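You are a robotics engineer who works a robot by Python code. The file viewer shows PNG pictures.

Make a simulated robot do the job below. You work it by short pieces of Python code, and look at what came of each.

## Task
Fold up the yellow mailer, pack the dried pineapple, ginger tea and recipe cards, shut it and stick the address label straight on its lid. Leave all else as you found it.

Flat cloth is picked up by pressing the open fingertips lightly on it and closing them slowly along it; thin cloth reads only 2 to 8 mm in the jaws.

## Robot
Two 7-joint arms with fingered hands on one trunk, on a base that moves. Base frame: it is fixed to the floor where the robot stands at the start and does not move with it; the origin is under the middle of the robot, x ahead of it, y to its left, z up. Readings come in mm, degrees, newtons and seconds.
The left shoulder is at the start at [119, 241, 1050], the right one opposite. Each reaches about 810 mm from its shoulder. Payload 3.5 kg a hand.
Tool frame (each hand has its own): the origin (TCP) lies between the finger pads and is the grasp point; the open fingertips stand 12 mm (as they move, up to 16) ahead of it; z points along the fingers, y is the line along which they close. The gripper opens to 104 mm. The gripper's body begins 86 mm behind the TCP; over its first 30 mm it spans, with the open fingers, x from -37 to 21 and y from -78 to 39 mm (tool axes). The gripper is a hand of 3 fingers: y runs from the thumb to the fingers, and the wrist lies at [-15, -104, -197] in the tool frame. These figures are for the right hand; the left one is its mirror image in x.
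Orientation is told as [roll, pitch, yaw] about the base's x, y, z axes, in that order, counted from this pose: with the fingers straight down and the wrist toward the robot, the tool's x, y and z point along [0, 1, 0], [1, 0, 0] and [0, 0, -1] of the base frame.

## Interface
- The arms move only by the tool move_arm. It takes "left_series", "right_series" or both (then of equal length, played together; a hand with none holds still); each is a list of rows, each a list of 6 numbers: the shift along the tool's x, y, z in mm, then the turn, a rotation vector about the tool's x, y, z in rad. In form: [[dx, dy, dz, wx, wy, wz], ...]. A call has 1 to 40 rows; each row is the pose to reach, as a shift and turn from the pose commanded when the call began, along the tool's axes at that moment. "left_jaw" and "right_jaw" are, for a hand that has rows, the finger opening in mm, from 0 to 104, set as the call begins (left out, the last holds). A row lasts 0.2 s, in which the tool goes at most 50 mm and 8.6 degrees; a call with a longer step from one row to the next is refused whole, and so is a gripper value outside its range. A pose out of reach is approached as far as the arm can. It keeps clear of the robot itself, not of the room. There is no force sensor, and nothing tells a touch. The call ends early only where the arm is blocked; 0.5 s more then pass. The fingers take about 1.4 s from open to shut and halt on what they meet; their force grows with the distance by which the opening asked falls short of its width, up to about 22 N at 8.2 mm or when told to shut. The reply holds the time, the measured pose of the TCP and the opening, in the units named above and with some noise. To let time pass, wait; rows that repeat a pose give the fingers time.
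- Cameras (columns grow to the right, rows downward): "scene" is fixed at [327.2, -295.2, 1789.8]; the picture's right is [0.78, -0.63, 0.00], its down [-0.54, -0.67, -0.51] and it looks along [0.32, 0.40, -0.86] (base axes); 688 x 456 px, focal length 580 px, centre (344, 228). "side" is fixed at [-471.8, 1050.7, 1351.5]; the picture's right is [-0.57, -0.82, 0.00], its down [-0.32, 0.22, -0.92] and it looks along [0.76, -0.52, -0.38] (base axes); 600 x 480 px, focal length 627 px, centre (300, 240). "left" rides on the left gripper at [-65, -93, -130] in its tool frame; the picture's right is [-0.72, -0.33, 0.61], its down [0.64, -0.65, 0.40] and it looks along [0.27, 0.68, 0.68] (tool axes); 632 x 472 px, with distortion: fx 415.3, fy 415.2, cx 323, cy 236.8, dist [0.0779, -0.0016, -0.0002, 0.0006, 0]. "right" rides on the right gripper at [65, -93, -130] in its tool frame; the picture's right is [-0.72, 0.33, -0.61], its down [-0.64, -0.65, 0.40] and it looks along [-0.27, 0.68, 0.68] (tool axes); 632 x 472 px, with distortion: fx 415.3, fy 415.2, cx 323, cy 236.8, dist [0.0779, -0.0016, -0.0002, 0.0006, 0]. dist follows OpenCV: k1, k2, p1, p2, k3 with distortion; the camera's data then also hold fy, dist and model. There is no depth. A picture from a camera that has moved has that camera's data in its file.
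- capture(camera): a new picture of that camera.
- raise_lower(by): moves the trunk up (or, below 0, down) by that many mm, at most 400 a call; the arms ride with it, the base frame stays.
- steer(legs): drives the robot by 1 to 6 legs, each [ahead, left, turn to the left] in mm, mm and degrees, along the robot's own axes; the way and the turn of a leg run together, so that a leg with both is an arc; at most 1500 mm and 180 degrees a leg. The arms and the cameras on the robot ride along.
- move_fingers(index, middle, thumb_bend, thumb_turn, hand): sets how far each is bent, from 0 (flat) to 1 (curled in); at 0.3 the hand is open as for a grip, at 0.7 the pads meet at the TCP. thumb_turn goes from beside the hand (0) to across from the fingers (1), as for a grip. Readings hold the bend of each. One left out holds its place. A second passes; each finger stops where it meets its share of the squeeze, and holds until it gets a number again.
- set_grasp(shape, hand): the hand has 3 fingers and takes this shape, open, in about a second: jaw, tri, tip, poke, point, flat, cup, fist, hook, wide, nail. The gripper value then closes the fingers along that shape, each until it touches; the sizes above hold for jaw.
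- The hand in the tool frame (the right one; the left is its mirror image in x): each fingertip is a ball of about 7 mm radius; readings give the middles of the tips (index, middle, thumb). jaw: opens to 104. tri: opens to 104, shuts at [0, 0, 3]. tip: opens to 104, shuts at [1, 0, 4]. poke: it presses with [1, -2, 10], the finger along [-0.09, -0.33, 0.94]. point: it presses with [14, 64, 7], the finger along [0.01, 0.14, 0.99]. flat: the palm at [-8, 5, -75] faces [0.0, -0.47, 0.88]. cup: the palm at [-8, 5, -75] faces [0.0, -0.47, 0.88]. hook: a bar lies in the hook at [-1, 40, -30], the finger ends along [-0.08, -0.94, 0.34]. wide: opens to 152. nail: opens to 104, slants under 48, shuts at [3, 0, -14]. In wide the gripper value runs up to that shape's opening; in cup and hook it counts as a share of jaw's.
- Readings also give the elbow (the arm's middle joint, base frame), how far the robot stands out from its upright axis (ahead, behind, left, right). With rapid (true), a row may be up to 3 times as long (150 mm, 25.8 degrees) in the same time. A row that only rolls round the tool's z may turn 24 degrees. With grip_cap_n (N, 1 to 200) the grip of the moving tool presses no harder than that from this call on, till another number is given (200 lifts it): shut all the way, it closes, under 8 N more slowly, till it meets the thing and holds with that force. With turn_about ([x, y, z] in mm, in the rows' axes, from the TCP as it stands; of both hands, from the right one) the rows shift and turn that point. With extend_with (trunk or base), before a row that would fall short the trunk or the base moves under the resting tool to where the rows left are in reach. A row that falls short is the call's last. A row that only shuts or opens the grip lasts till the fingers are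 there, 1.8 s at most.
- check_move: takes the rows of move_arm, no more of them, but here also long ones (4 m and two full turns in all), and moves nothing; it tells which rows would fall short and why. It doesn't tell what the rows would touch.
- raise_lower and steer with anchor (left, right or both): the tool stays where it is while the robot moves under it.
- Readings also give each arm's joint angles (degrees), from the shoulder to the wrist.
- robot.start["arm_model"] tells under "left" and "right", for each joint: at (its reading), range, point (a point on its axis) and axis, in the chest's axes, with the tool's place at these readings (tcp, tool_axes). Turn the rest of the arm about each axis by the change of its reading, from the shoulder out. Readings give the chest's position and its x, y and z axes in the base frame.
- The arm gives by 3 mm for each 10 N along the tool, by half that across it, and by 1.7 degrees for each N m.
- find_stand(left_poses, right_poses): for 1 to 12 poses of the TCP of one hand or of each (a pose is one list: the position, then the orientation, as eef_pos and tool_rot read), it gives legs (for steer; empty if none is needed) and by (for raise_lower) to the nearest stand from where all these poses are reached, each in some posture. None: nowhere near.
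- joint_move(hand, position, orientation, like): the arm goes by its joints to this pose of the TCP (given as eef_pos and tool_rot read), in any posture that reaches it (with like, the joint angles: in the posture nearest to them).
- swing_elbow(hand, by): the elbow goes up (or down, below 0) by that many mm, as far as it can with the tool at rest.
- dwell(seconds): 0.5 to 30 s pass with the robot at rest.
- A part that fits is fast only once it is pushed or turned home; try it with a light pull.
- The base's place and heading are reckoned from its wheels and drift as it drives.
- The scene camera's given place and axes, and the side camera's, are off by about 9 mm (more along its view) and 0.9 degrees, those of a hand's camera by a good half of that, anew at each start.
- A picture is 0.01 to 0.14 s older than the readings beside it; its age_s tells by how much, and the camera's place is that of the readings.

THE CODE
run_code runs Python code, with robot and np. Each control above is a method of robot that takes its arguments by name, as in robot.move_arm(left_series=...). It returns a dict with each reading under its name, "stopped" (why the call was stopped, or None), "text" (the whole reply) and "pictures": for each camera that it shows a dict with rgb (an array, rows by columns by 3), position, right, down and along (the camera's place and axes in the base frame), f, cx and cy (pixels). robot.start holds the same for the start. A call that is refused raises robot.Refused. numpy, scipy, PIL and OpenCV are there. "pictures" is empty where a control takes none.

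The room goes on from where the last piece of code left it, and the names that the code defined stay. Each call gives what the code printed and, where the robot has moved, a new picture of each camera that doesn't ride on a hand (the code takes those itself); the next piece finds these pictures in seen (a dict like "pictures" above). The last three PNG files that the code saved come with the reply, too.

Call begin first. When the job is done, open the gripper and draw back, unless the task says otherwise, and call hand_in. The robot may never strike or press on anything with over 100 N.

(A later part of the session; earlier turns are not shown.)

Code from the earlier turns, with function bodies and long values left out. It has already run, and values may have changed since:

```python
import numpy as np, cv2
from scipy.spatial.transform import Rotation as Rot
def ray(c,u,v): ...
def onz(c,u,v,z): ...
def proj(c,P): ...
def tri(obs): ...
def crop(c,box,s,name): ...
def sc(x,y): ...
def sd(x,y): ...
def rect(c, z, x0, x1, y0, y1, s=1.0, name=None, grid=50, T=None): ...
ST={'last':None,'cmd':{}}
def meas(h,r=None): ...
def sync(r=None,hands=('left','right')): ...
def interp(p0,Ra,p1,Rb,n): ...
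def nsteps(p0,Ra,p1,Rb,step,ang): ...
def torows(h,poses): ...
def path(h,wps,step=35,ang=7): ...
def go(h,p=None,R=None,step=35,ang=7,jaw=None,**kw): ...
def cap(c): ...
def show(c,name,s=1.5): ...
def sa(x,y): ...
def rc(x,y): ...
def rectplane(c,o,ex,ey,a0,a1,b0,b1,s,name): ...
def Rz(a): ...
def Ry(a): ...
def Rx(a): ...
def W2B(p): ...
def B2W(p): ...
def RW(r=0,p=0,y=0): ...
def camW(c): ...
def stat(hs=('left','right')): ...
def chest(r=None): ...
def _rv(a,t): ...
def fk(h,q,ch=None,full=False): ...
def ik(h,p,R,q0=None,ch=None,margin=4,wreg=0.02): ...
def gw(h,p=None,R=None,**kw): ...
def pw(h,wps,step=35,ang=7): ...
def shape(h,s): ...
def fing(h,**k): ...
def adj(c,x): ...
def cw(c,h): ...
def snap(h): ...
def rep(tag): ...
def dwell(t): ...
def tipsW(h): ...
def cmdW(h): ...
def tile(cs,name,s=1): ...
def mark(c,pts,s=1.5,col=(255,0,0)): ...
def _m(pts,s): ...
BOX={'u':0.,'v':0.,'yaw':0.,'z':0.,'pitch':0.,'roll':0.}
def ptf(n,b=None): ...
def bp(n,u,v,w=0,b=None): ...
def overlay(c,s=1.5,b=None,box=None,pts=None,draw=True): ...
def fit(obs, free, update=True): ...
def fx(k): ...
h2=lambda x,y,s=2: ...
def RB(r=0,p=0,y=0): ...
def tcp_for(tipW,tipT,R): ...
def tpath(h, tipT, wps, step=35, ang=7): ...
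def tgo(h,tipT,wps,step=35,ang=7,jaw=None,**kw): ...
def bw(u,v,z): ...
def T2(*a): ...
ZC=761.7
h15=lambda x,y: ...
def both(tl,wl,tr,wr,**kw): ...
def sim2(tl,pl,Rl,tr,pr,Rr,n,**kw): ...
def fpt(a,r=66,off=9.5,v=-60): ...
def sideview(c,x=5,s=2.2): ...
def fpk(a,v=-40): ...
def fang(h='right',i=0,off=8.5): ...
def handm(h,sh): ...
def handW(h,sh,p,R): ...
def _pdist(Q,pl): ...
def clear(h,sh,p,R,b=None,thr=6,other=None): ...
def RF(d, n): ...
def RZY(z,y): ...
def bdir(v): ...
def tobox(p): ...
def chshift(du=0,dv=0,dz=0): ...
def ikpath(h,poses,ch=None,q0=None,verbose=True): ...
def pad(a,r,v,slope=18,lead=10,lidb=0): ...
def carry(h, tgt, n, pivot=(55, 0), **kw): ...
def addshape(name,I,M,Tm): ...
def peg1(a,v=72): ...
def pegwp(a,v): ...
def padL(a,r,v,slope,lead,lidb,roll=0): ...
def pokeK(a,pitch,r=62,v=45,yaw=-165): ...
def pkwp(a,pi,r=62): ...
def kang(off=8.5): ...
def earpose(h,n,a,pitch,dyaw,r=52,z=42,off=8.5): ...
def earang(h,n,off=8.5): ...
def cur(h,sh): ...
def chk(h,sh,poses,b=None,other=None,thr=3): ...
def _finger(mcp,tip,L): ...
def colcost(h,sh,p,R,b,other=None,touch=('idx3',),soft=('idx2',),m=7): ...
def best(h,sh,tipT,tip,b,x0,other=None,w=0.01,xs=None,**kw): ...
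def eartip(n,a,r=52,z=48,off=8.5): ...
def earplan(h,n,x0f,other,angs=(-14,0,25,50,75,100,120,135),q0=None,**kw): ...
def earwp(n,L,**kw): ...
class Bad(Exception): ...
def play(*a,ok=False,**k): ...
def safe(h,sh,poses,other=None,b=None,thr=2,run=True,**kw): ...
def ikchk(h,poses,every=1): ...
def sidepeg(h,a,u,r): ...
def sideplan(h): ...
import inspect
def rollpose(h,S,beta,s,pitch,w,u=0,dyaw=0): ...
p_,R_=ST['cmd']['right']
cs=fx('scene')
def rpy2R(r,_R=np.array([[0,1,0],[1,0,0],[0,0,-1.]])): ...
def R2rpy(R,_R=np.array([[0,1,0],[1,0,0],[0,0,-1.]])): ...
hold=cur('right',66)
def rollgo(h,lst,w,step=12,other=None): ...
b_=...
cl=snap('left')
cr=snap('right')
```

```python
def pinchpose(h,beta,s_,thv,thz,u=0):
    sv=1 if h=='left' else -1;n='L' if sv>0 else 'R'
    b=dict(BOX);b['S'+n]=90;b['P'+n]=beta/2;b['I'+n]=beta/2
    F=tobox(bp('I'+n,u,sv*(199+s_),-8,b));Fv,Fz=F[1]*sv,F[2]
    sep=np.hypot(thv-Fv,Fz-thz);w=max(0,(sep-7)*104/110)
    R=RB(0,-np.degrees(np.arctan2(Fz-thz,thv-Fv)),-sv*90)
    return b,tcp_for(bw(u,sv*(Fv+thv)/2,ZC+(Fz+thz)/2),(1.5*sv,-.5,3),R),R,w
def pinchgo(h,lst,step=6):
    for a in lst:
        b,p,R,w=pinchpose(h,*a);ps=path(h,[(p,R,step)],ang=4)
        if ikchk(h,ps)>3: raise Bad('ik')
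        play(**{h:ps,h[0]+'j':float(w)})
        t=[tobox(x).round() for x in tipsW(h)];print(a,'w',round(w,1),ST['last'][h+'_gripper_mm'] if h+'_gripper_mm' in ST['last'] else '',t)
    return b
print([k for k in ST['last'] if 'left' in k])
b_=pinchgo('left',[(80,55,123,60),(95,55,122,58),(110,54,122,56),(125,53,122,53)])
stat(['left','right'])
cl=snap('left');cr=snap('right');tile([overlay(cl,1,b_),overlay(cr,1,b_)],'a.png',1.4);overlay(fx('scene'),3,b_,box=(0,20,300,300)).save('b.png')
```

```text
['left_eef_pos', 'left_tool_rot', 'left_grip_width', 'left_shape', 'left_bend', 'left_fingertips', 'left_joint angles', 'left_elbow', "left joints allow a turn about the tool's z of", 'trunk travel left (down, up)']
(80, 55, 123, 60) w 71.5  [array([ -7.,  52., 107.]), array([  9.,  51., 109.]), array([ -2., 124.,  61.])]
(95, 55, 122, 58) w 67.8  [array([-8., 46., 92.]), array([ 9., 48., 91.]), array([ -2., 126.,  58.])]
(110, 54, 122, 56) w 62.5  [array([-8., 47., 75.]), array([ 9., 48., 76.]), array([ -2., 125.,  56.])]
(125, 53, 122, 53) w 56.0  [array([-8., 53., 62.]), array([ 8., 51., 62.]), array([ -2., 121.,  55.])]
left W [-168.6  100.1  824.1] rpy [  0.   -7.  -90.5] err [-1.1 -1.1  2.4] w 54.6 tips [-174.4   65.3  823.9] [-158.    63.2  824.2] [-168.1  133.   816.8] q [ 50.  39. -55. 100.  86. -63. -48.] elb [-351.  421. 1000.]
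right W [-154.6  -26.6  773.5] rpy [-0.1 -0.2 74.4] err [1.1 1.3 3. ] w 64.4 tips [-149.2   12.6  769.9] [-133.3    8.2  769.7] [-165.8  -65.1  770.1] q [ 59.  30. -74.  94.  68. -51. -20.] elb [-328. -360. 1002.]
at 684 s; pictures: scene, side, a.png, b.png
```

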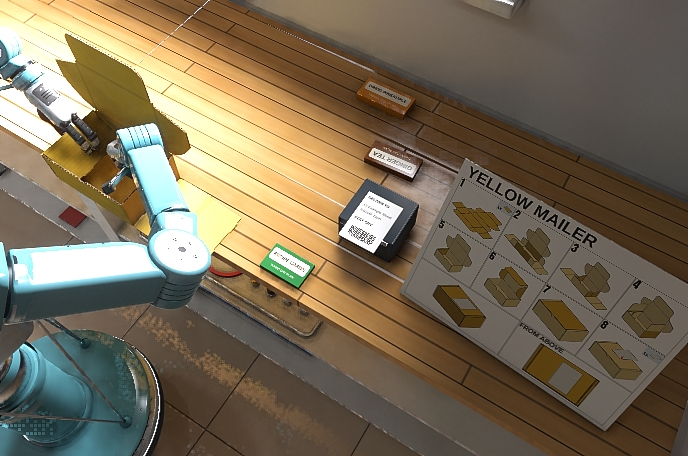

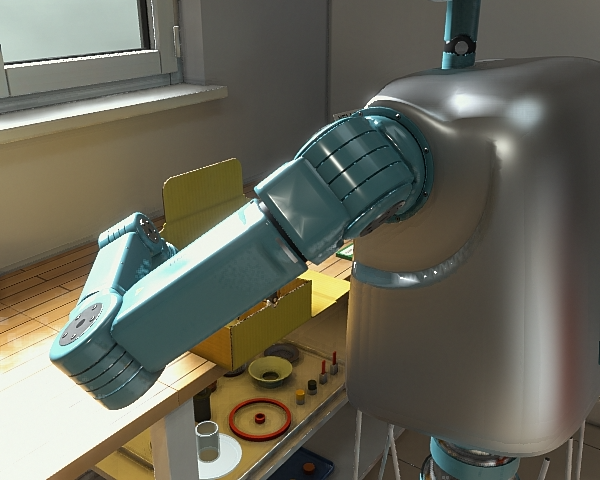

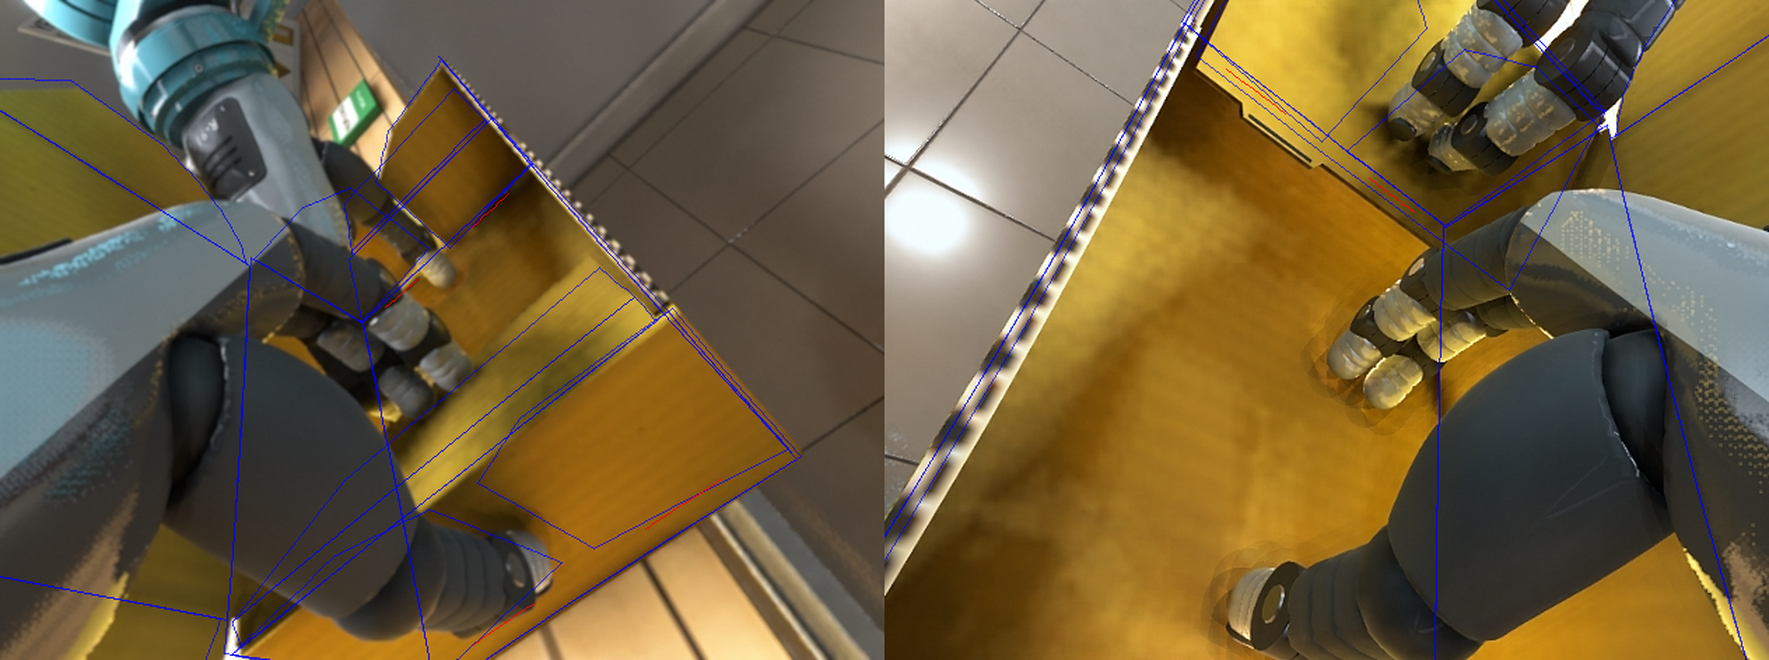

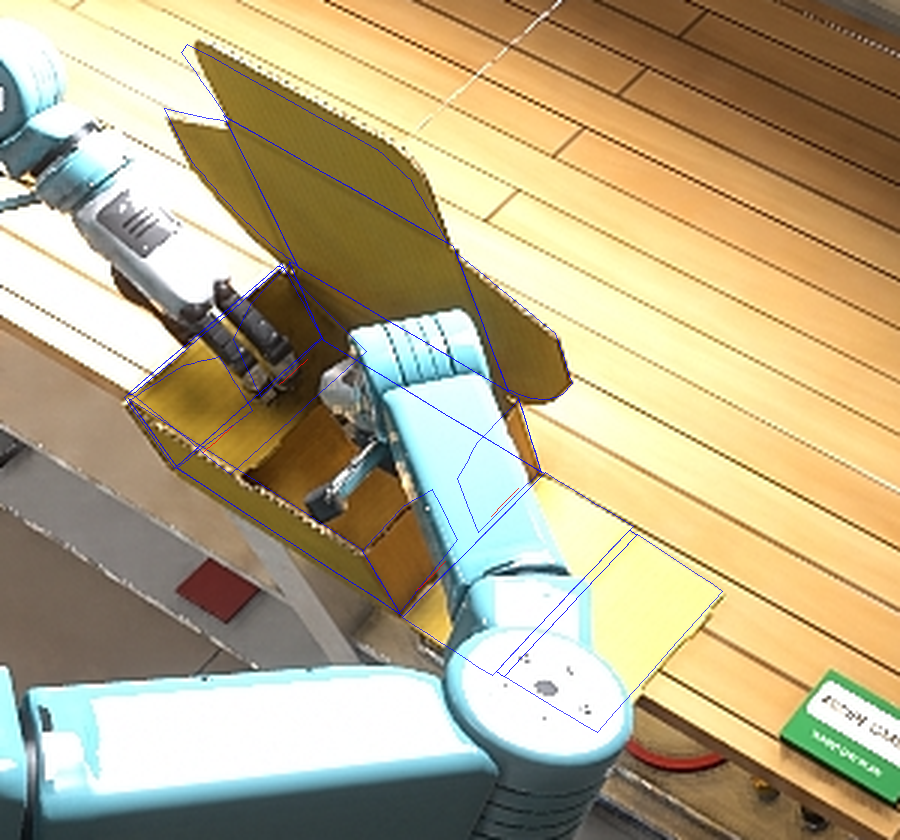

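```python
b_=pinchgo('left',[(137,52,121,49),(148,51,120.5,44),(158,50,120,40),(166,50,120,36),(173,50,119.5,34)])
stat(['left','right'])
cl=snap('left');cr=snap('right');tile([overlay(cl,1,b_,draw=False),overlay(cr,1,b_,draw=False)],'a.png',1.4);overlay(cr,4,b_,box=(200,0,520,220)).save('b.png')
```

```text
(137, 52, 121, 49) w 48.6  [array([-9., 60., 53.]), array([ 8., 58., 53.]), array([ -4., 122.,  51.])]
(148, 51, 120.5, 44) w 41.2  [array([-8., 65., 45.]), array([ 9., 64., 45.]), array([ -2., 118.,  46.])]
(158, 50, 120, 40) w 33.6  [array([-7., 72., 38.]), array([10., 70., 41.]), array([ -1., 118.,  42.])]
(166, 50, 120, 36) w 27.7  [array([-7., 81., 35.]), array([10., 79., 36.]), array([ -2., 117.,  39.])]
(173, 50, 119.5, 34) w 21.8  [array([-7., 82., 35.]), array([10., 82., 37.]), array([ -1., 116.,  39.])]
left W [-167.   114.   801.8] rpy [  0.2   0.8 -90.5] err [ 0.3 -2.2  3.5] w 25.4 tips [-172.9   94.2  796.8] [-156.1   93.7  798.3] [-166.7  128.3  800.7] q [ 52.  38. -59.  99.  80. -66. -45.] elb [-347.  418. 1001.]
right W [-154.7  -26.5  773.5] rpy [-0.1 -0.2 74.4] err [1.  1.4 3. ] w 64.9 tips [-149.3   12.7  769.9] [-133.3    9.4  770. ] [-165.9  -65.   770.1] q [ 59.  30. -74.  94.  68. -51. -20.] elb [-328. -360. 1002.]
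at 688 s; pictures: scene, side, a.png, b.png
```

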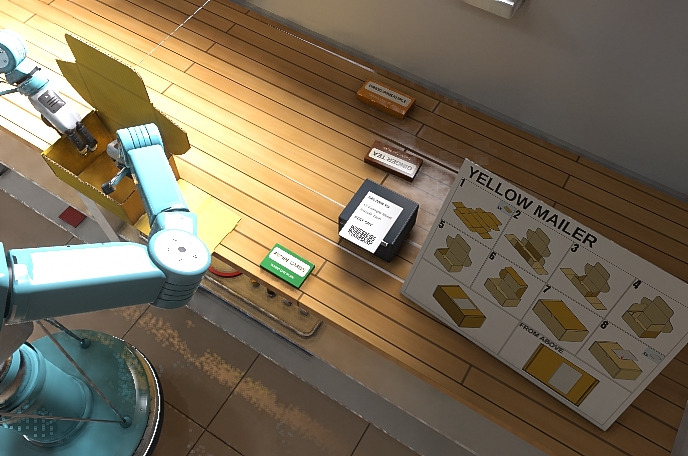

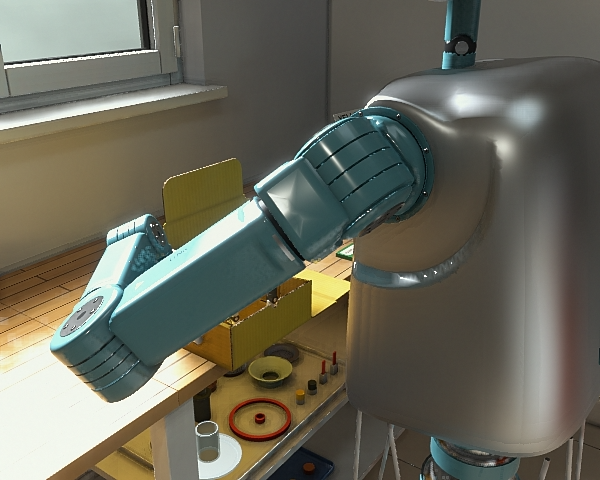

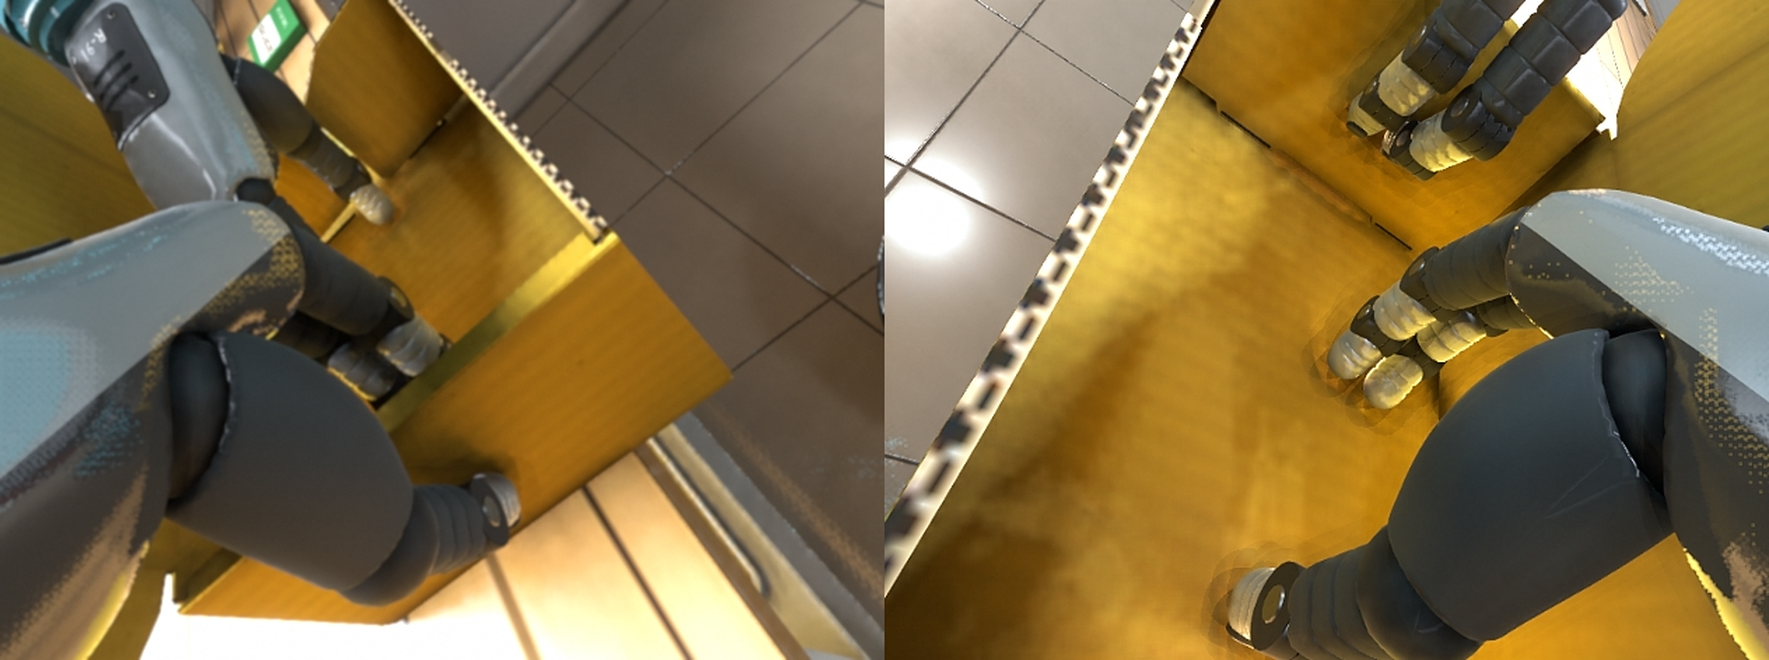

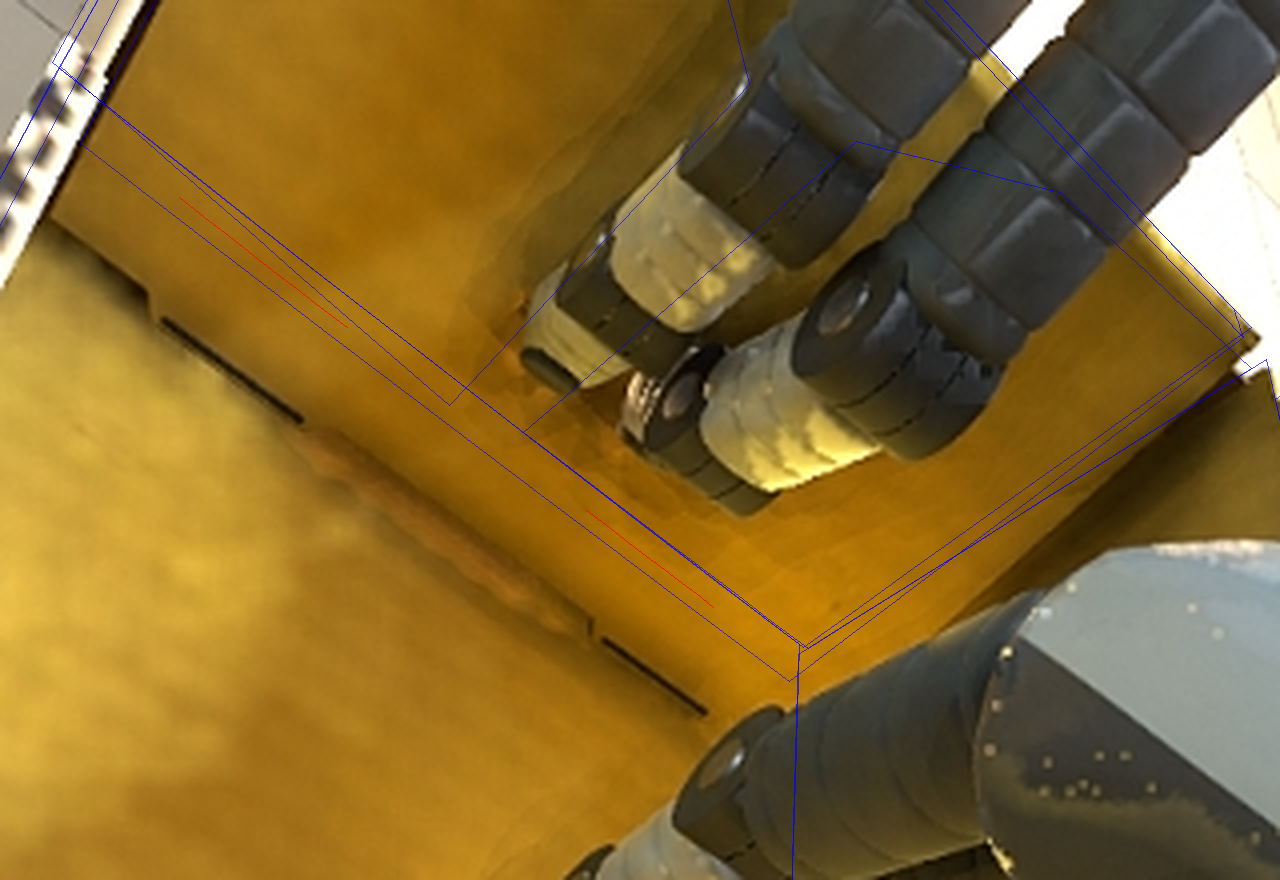

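```python
Rl=RB(0,0,-90)
for v_,z_,w_ in [(107,797,16),(108.5,796,10),(109,796,4)]:
    play(left=pw('left',[(bw(0,v_,z_),Rl,3)])*2,lj=w_)
    print(w_,ST['last']['left_grip_width'],[tobox(x).round() for x in tipsW('left')])
stat(['left','right'])
cl=snap('left');cr=snap('right');tile([overlay(cl,1,b_,draw=False),overlay(cr,1,b_,draw=False)],'a.png',1.4);overlay(cr,4,b_,box=(200,0,520,220)).save('b.png')
```

```text
16 23.7 [array([-7., 83., 37.]), array([ 9., 82., 38.]), array([ -4., 115.,  39.])]
10 23.7 [array([-5., 84., 35.]), array([10., 83., 36.]), array([ -2., 116.,  37.])]
4 23.7 [array([-5., 84., 35.]), array([10., 84., 36.]), array([ -2., 116.,  37.])]
left W [-166.4  116.1  800.2] rpy [ -0.1  -0.8 -91.2] err [-0.7 -5.2  4.2] w 23.7 tips [-171.6   96.7  796.5] [-155.9   95.7  797.8] [-167.8  128.7  798.9] q [ 51.  38. -58.  98.  82. -65. -47.] elb [-347.  418.  999.]
right W [-154.8  -26.6  773.6] rpy [ 0.  -0.1 74.2] err [0.8 1.3 3.1] w 65.0 tips [-149.9   13.1  770.1] [-133.3    9.2  770. ] [-166.2  -65.   770.2] q [ 59.  30. -74.  94.  68. -51. -20.] elb [-328. -360. 1002.]
at 690 s; pictures: scene, side, a.png, b.png
```

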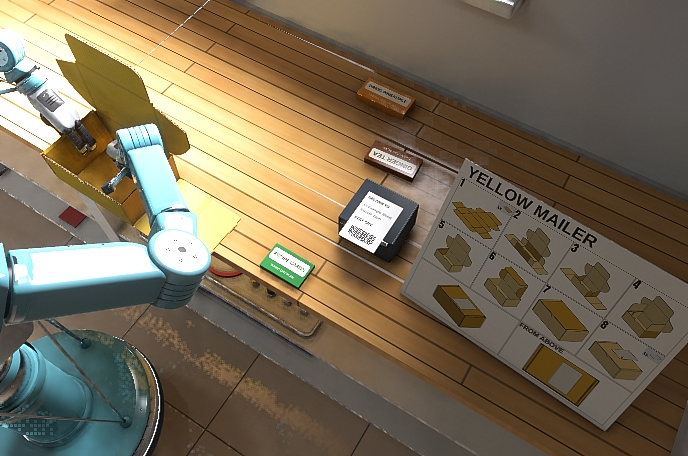

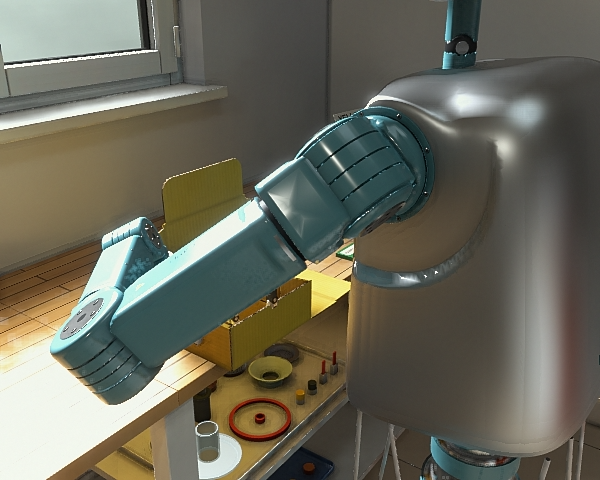

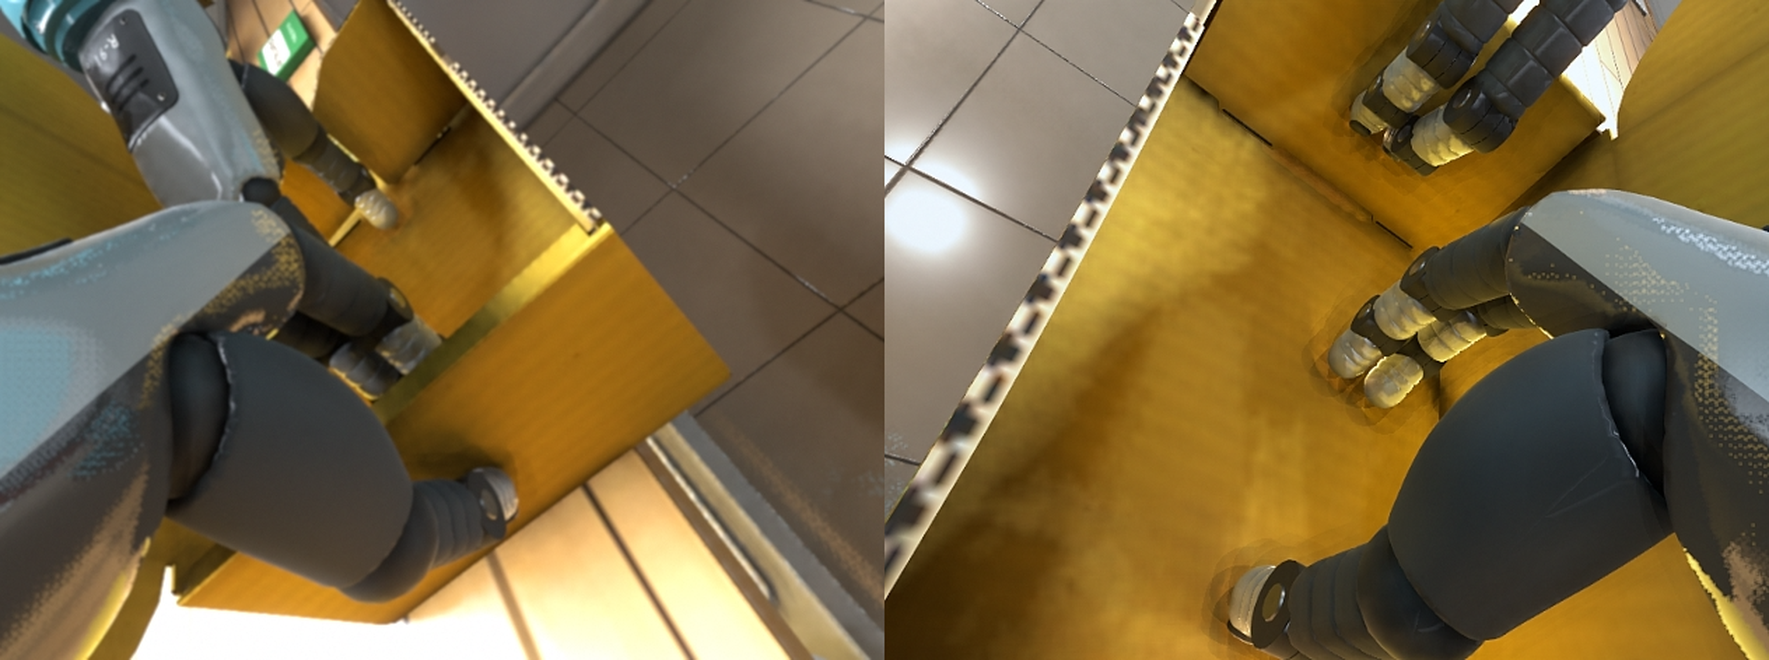

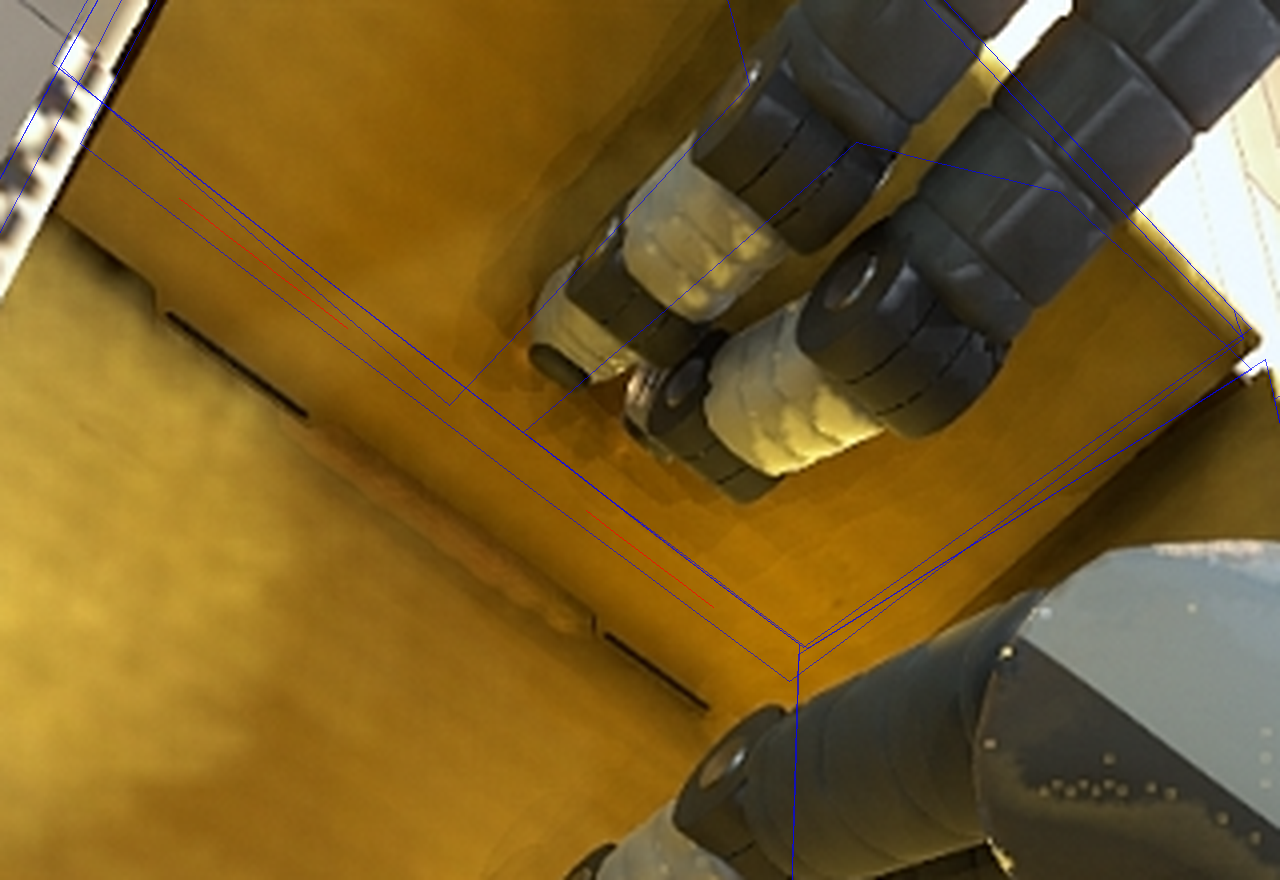

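```python
bb=dict(BOX)
BOX.update(SL=90,PL=100,IL=65)
fit([(cr,('IL',-65,277.5),(200+58/4,215/4)),(cr,('IL',-51,280),(200+160/4,315/4)),(cr,('IL',23,280),(200+598/4,635/4)),(cr,('IL',68,199),(200+1235/4,355/4))],['PL','IL'],update=False)
for v_,z_,pi in [(106,800,0),(106,802,-4),(106,803,-8)]:
    play(left=pw('left',[(bw(0,v_,z_),RB(0,pi,-90),3)])*2,lj=4)
    print(pi,ST['last']['left_grip_width'],[tobox(x).round() for x in tipsW('left')])
    if ST['last']['left_grip_width']<12: break
stat(['left','right'])
cl=snap('left');cr=snap('right');tile([overlay(cl,1,b_,draw=False),overlay(cr,1,b_,draw=False)],'a.png',1.4);overlay(cr,4,b_,box=(200,0,520,220)).save('b.png')
```

```text
{'PL': 94.7, 'IL': 60.2} res [-2.2 -0.4 -4.1 -1.5 -0.   0.6  0.3 -2.9]
0 20.9 [array([-8., 88., 37.]), array([ 8., 87., 38.]), array([ -3., 117.,  39.])]
-4 18.6 [array([-7., 91., 38.]), array([ 9., 90., 38.]), array([ -0., 115.,  38.])]
-8 16.5 [array([-8., 95., 39.]), array([10., 94., 41.]), array([ -1., 115.,  39.])]
left W [-167.3  119.5  801.8] rpy [  0.3  -7.8 -90.8] err [-1.5  1.3 -1.2] w 16.5 tips [-173.9  107.1  800.3] [-156.1  106.5  803. ] [-167.1  126.8  801.1] q [ 47.  41. -54.  97.  88. -62. -55.] elb [-365.  431.  995.]
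right W [-154.2  -26.4  774. ] rpy [-0.  -0.5 74.2] err [1.4 1.5 3.5] w 65.0 tips [-149.9   13.1  770.2] [-133.2    7.7  771.2] [-165.6  -66.1  770.6] q [ 59.  30. -74.  94.  68. -50. -20.] elb [-330. -357. 1003.]
at 693 s; pictures: scene, side, a.png, b.png
```

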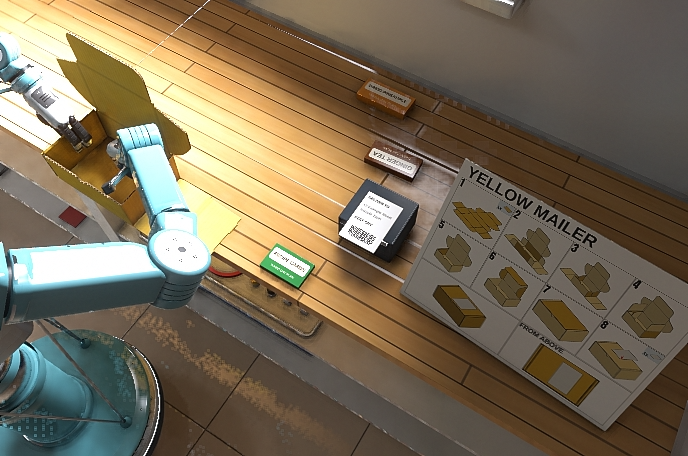

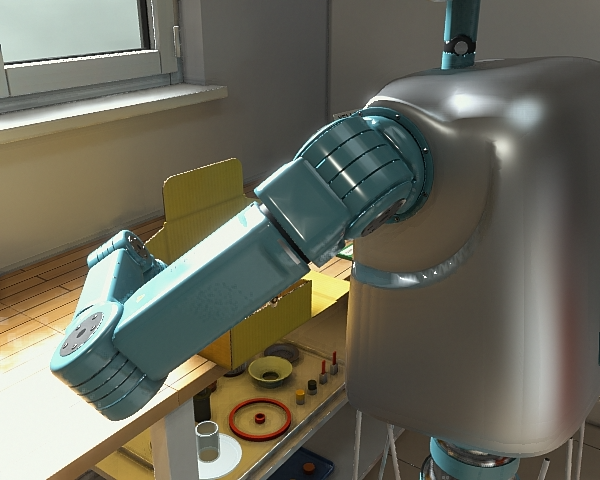

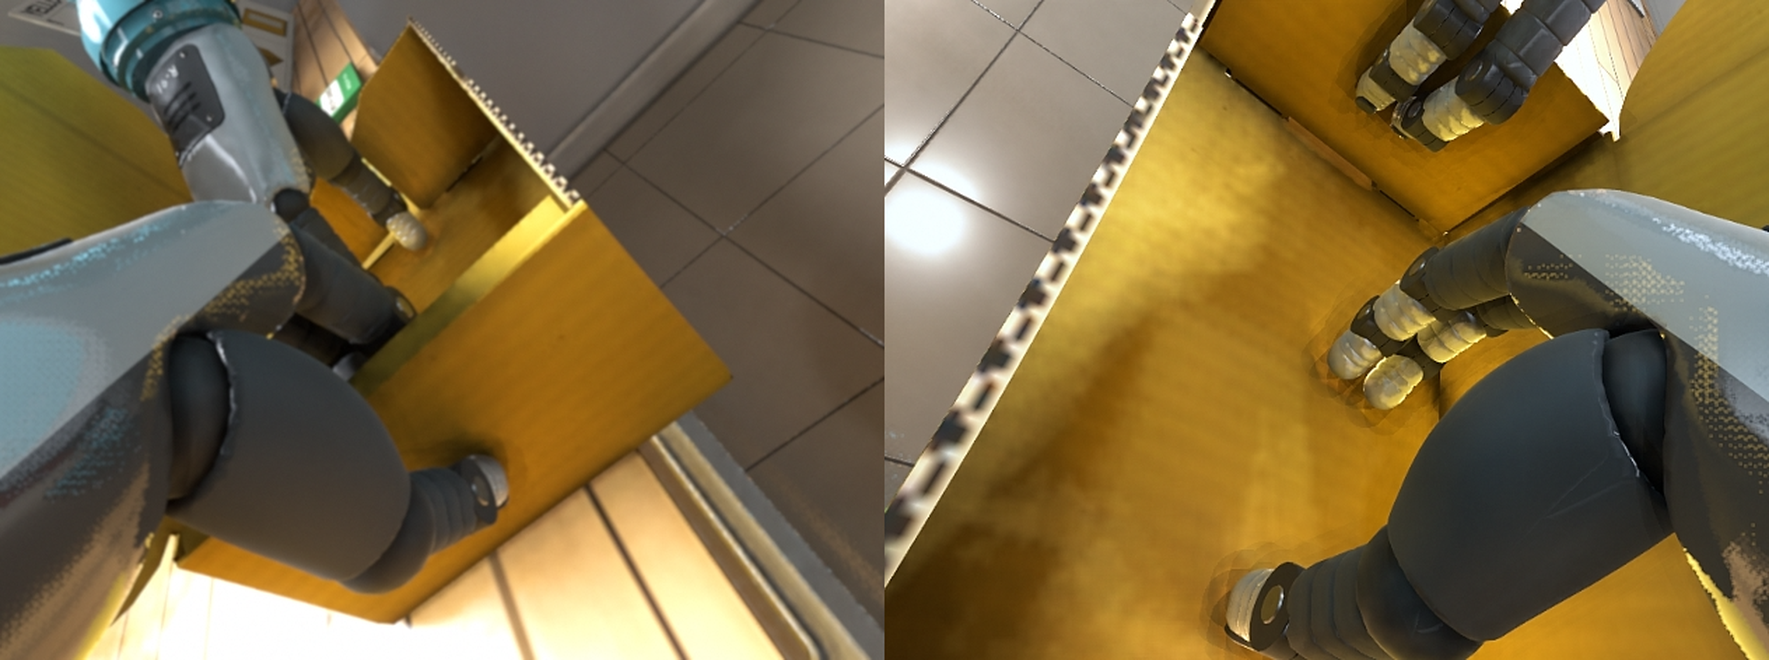

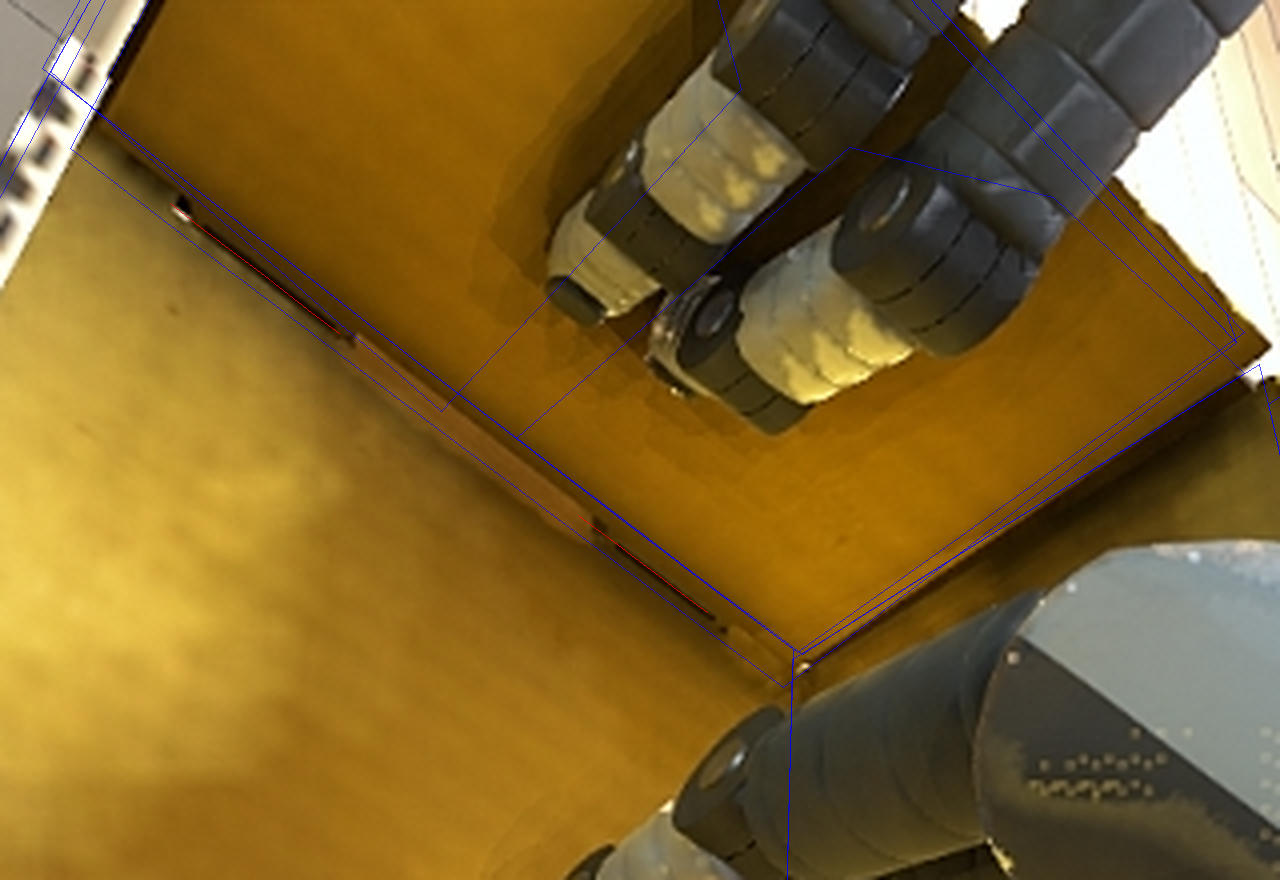

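```python
for v_,z_,pi in [(106.5,801,-5),(106.5,799,-2)]:
    play(left=pw('left',[(bw(0,v_,z_),RB(0,pi,-90),3)])*2,lj=4)
    print(pi,ST['last']['left_grip_width'],[tobox(x).round() for x in tipsW('left')])
c1=snap('right')
play(left=[ST['cmd']['left']]*3,lj=20);print(ST['last']['left_grip_width'])
play(left=[ST['cmd']['left']]*3,lj=34);dwell(.8)
stat(['left','right'])
cl=snap('left');cr=snap('right');tile([overlay(cl,1,b_,draw=False),overlay(cr,1,b_,draw=False)],'a.png',1.4)
tile([overlay(c1,3,b_,box=(200,0,520,220),draw=False),overlay(cr,3,b_,box=(200,0,520,220),draw=False)],'b.png')
```

```text
-5 13.8 [array([-4., 95., 37.]), array([12., 93., 38.]), array([  1., 114.,  36.])]
-2 13.8 [array([-5., 95., 37.]), array([11., 93., 37.]), array([  1., 113.,  36.])]
19.4
left W [-166.1  118.6  799. ] rpy [  0.1  -2.2 -90.7] err [-0.3 -0.1  0. ] w 34.6 tips [-172.1   94.3  795.2] [-154.6   93.8  795.5] [-165.9  143.1  795.8] q [ 50.  39. -57.  98.  83. -64. -49.] elb [-353.  422.  999.]
right W [-154.2  -26.7  773.5] rpy [ 0.  -0.2 74.2] err [1.4 1.2 3. ] w 65.2 tips [-149.9   12.7  769.5] [-132.3    8.2  770.4] [-165.6  -66.5  770.4] q [ 59.  30. -74.  94.  68. -51. -20.] elb [-331. -360. 1003.]
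at 698 s; pictures: scene, side, a.png, b.png
```

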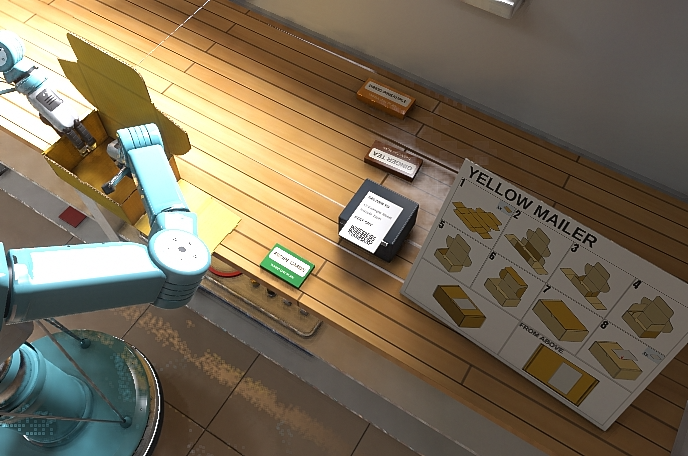

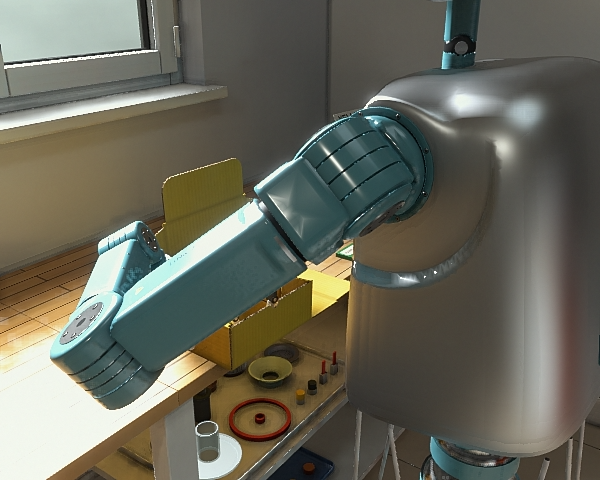

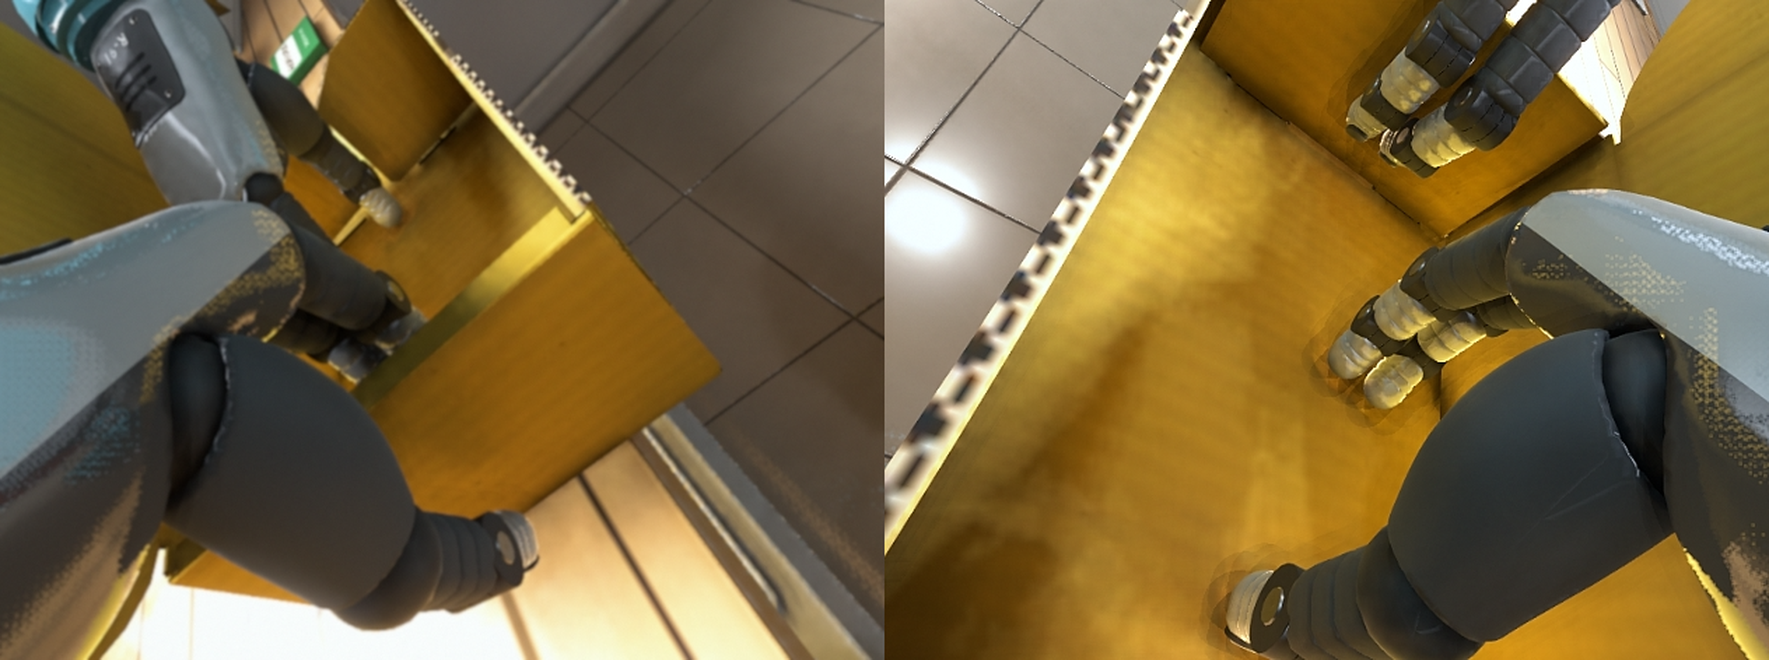

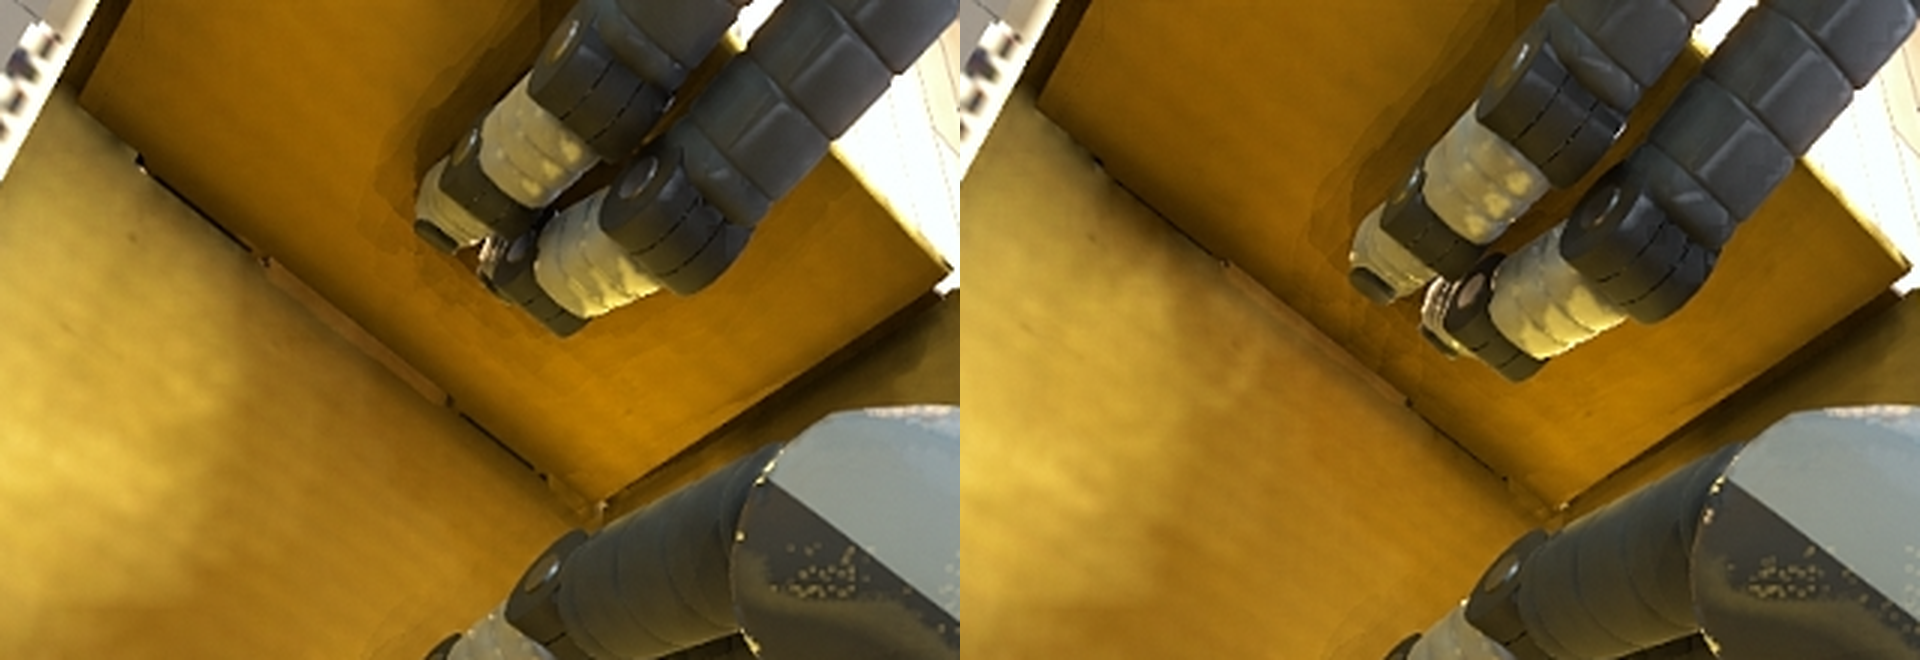

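```python
BOX.update(SL=89,PL=92,IL=88)
play(left=pw('left',[(bw(0,106,880),None,20)]),right=pw('right',[(bw(12,-40,800),None,10),(bw(0,-40,880),None,25),(bw(-30,-150,900),RB(0,0,60),30)]))
stat()
cl=snap('left');cr=snap('right');tile([overlay(cl,1),overlay(cr,1)],'a.png',1.4);cs=fx('scene');overlay(cs,3,box=(0,20,300,300)).save('b.png')
import dis
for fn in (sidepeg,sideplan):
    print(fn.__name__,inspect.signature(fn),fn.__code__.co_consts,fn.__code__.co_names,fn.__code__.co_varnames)
```

```text
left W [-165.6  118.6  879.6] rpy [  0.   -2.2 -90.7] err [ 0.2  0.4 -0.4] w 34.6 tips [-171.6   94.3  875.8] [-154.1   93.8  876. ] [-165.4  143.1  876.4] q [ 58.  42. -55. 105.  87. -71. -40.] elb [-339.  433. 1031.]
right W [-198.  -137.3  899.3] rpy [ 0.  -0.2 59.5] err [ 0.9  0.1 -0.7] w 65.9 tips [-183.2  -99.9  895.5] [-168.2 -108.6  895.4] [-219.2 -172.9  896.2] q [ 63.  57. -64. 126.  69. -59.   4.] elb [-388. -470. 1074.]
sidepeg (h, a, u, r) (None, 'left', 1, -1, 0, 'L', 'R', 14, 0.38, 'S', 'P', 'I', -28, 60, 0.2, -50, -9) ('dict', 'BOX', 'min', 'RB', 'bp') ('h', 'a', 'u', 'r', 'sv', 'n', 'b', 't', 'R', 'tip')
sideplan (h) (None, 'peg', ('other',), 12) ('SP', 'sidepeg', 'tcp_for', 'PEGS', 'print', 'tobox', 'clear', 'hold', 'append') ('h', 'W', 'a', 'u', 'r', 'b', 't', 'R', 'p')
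at 700 s; pictures: scene, side, a.png, b.png
```

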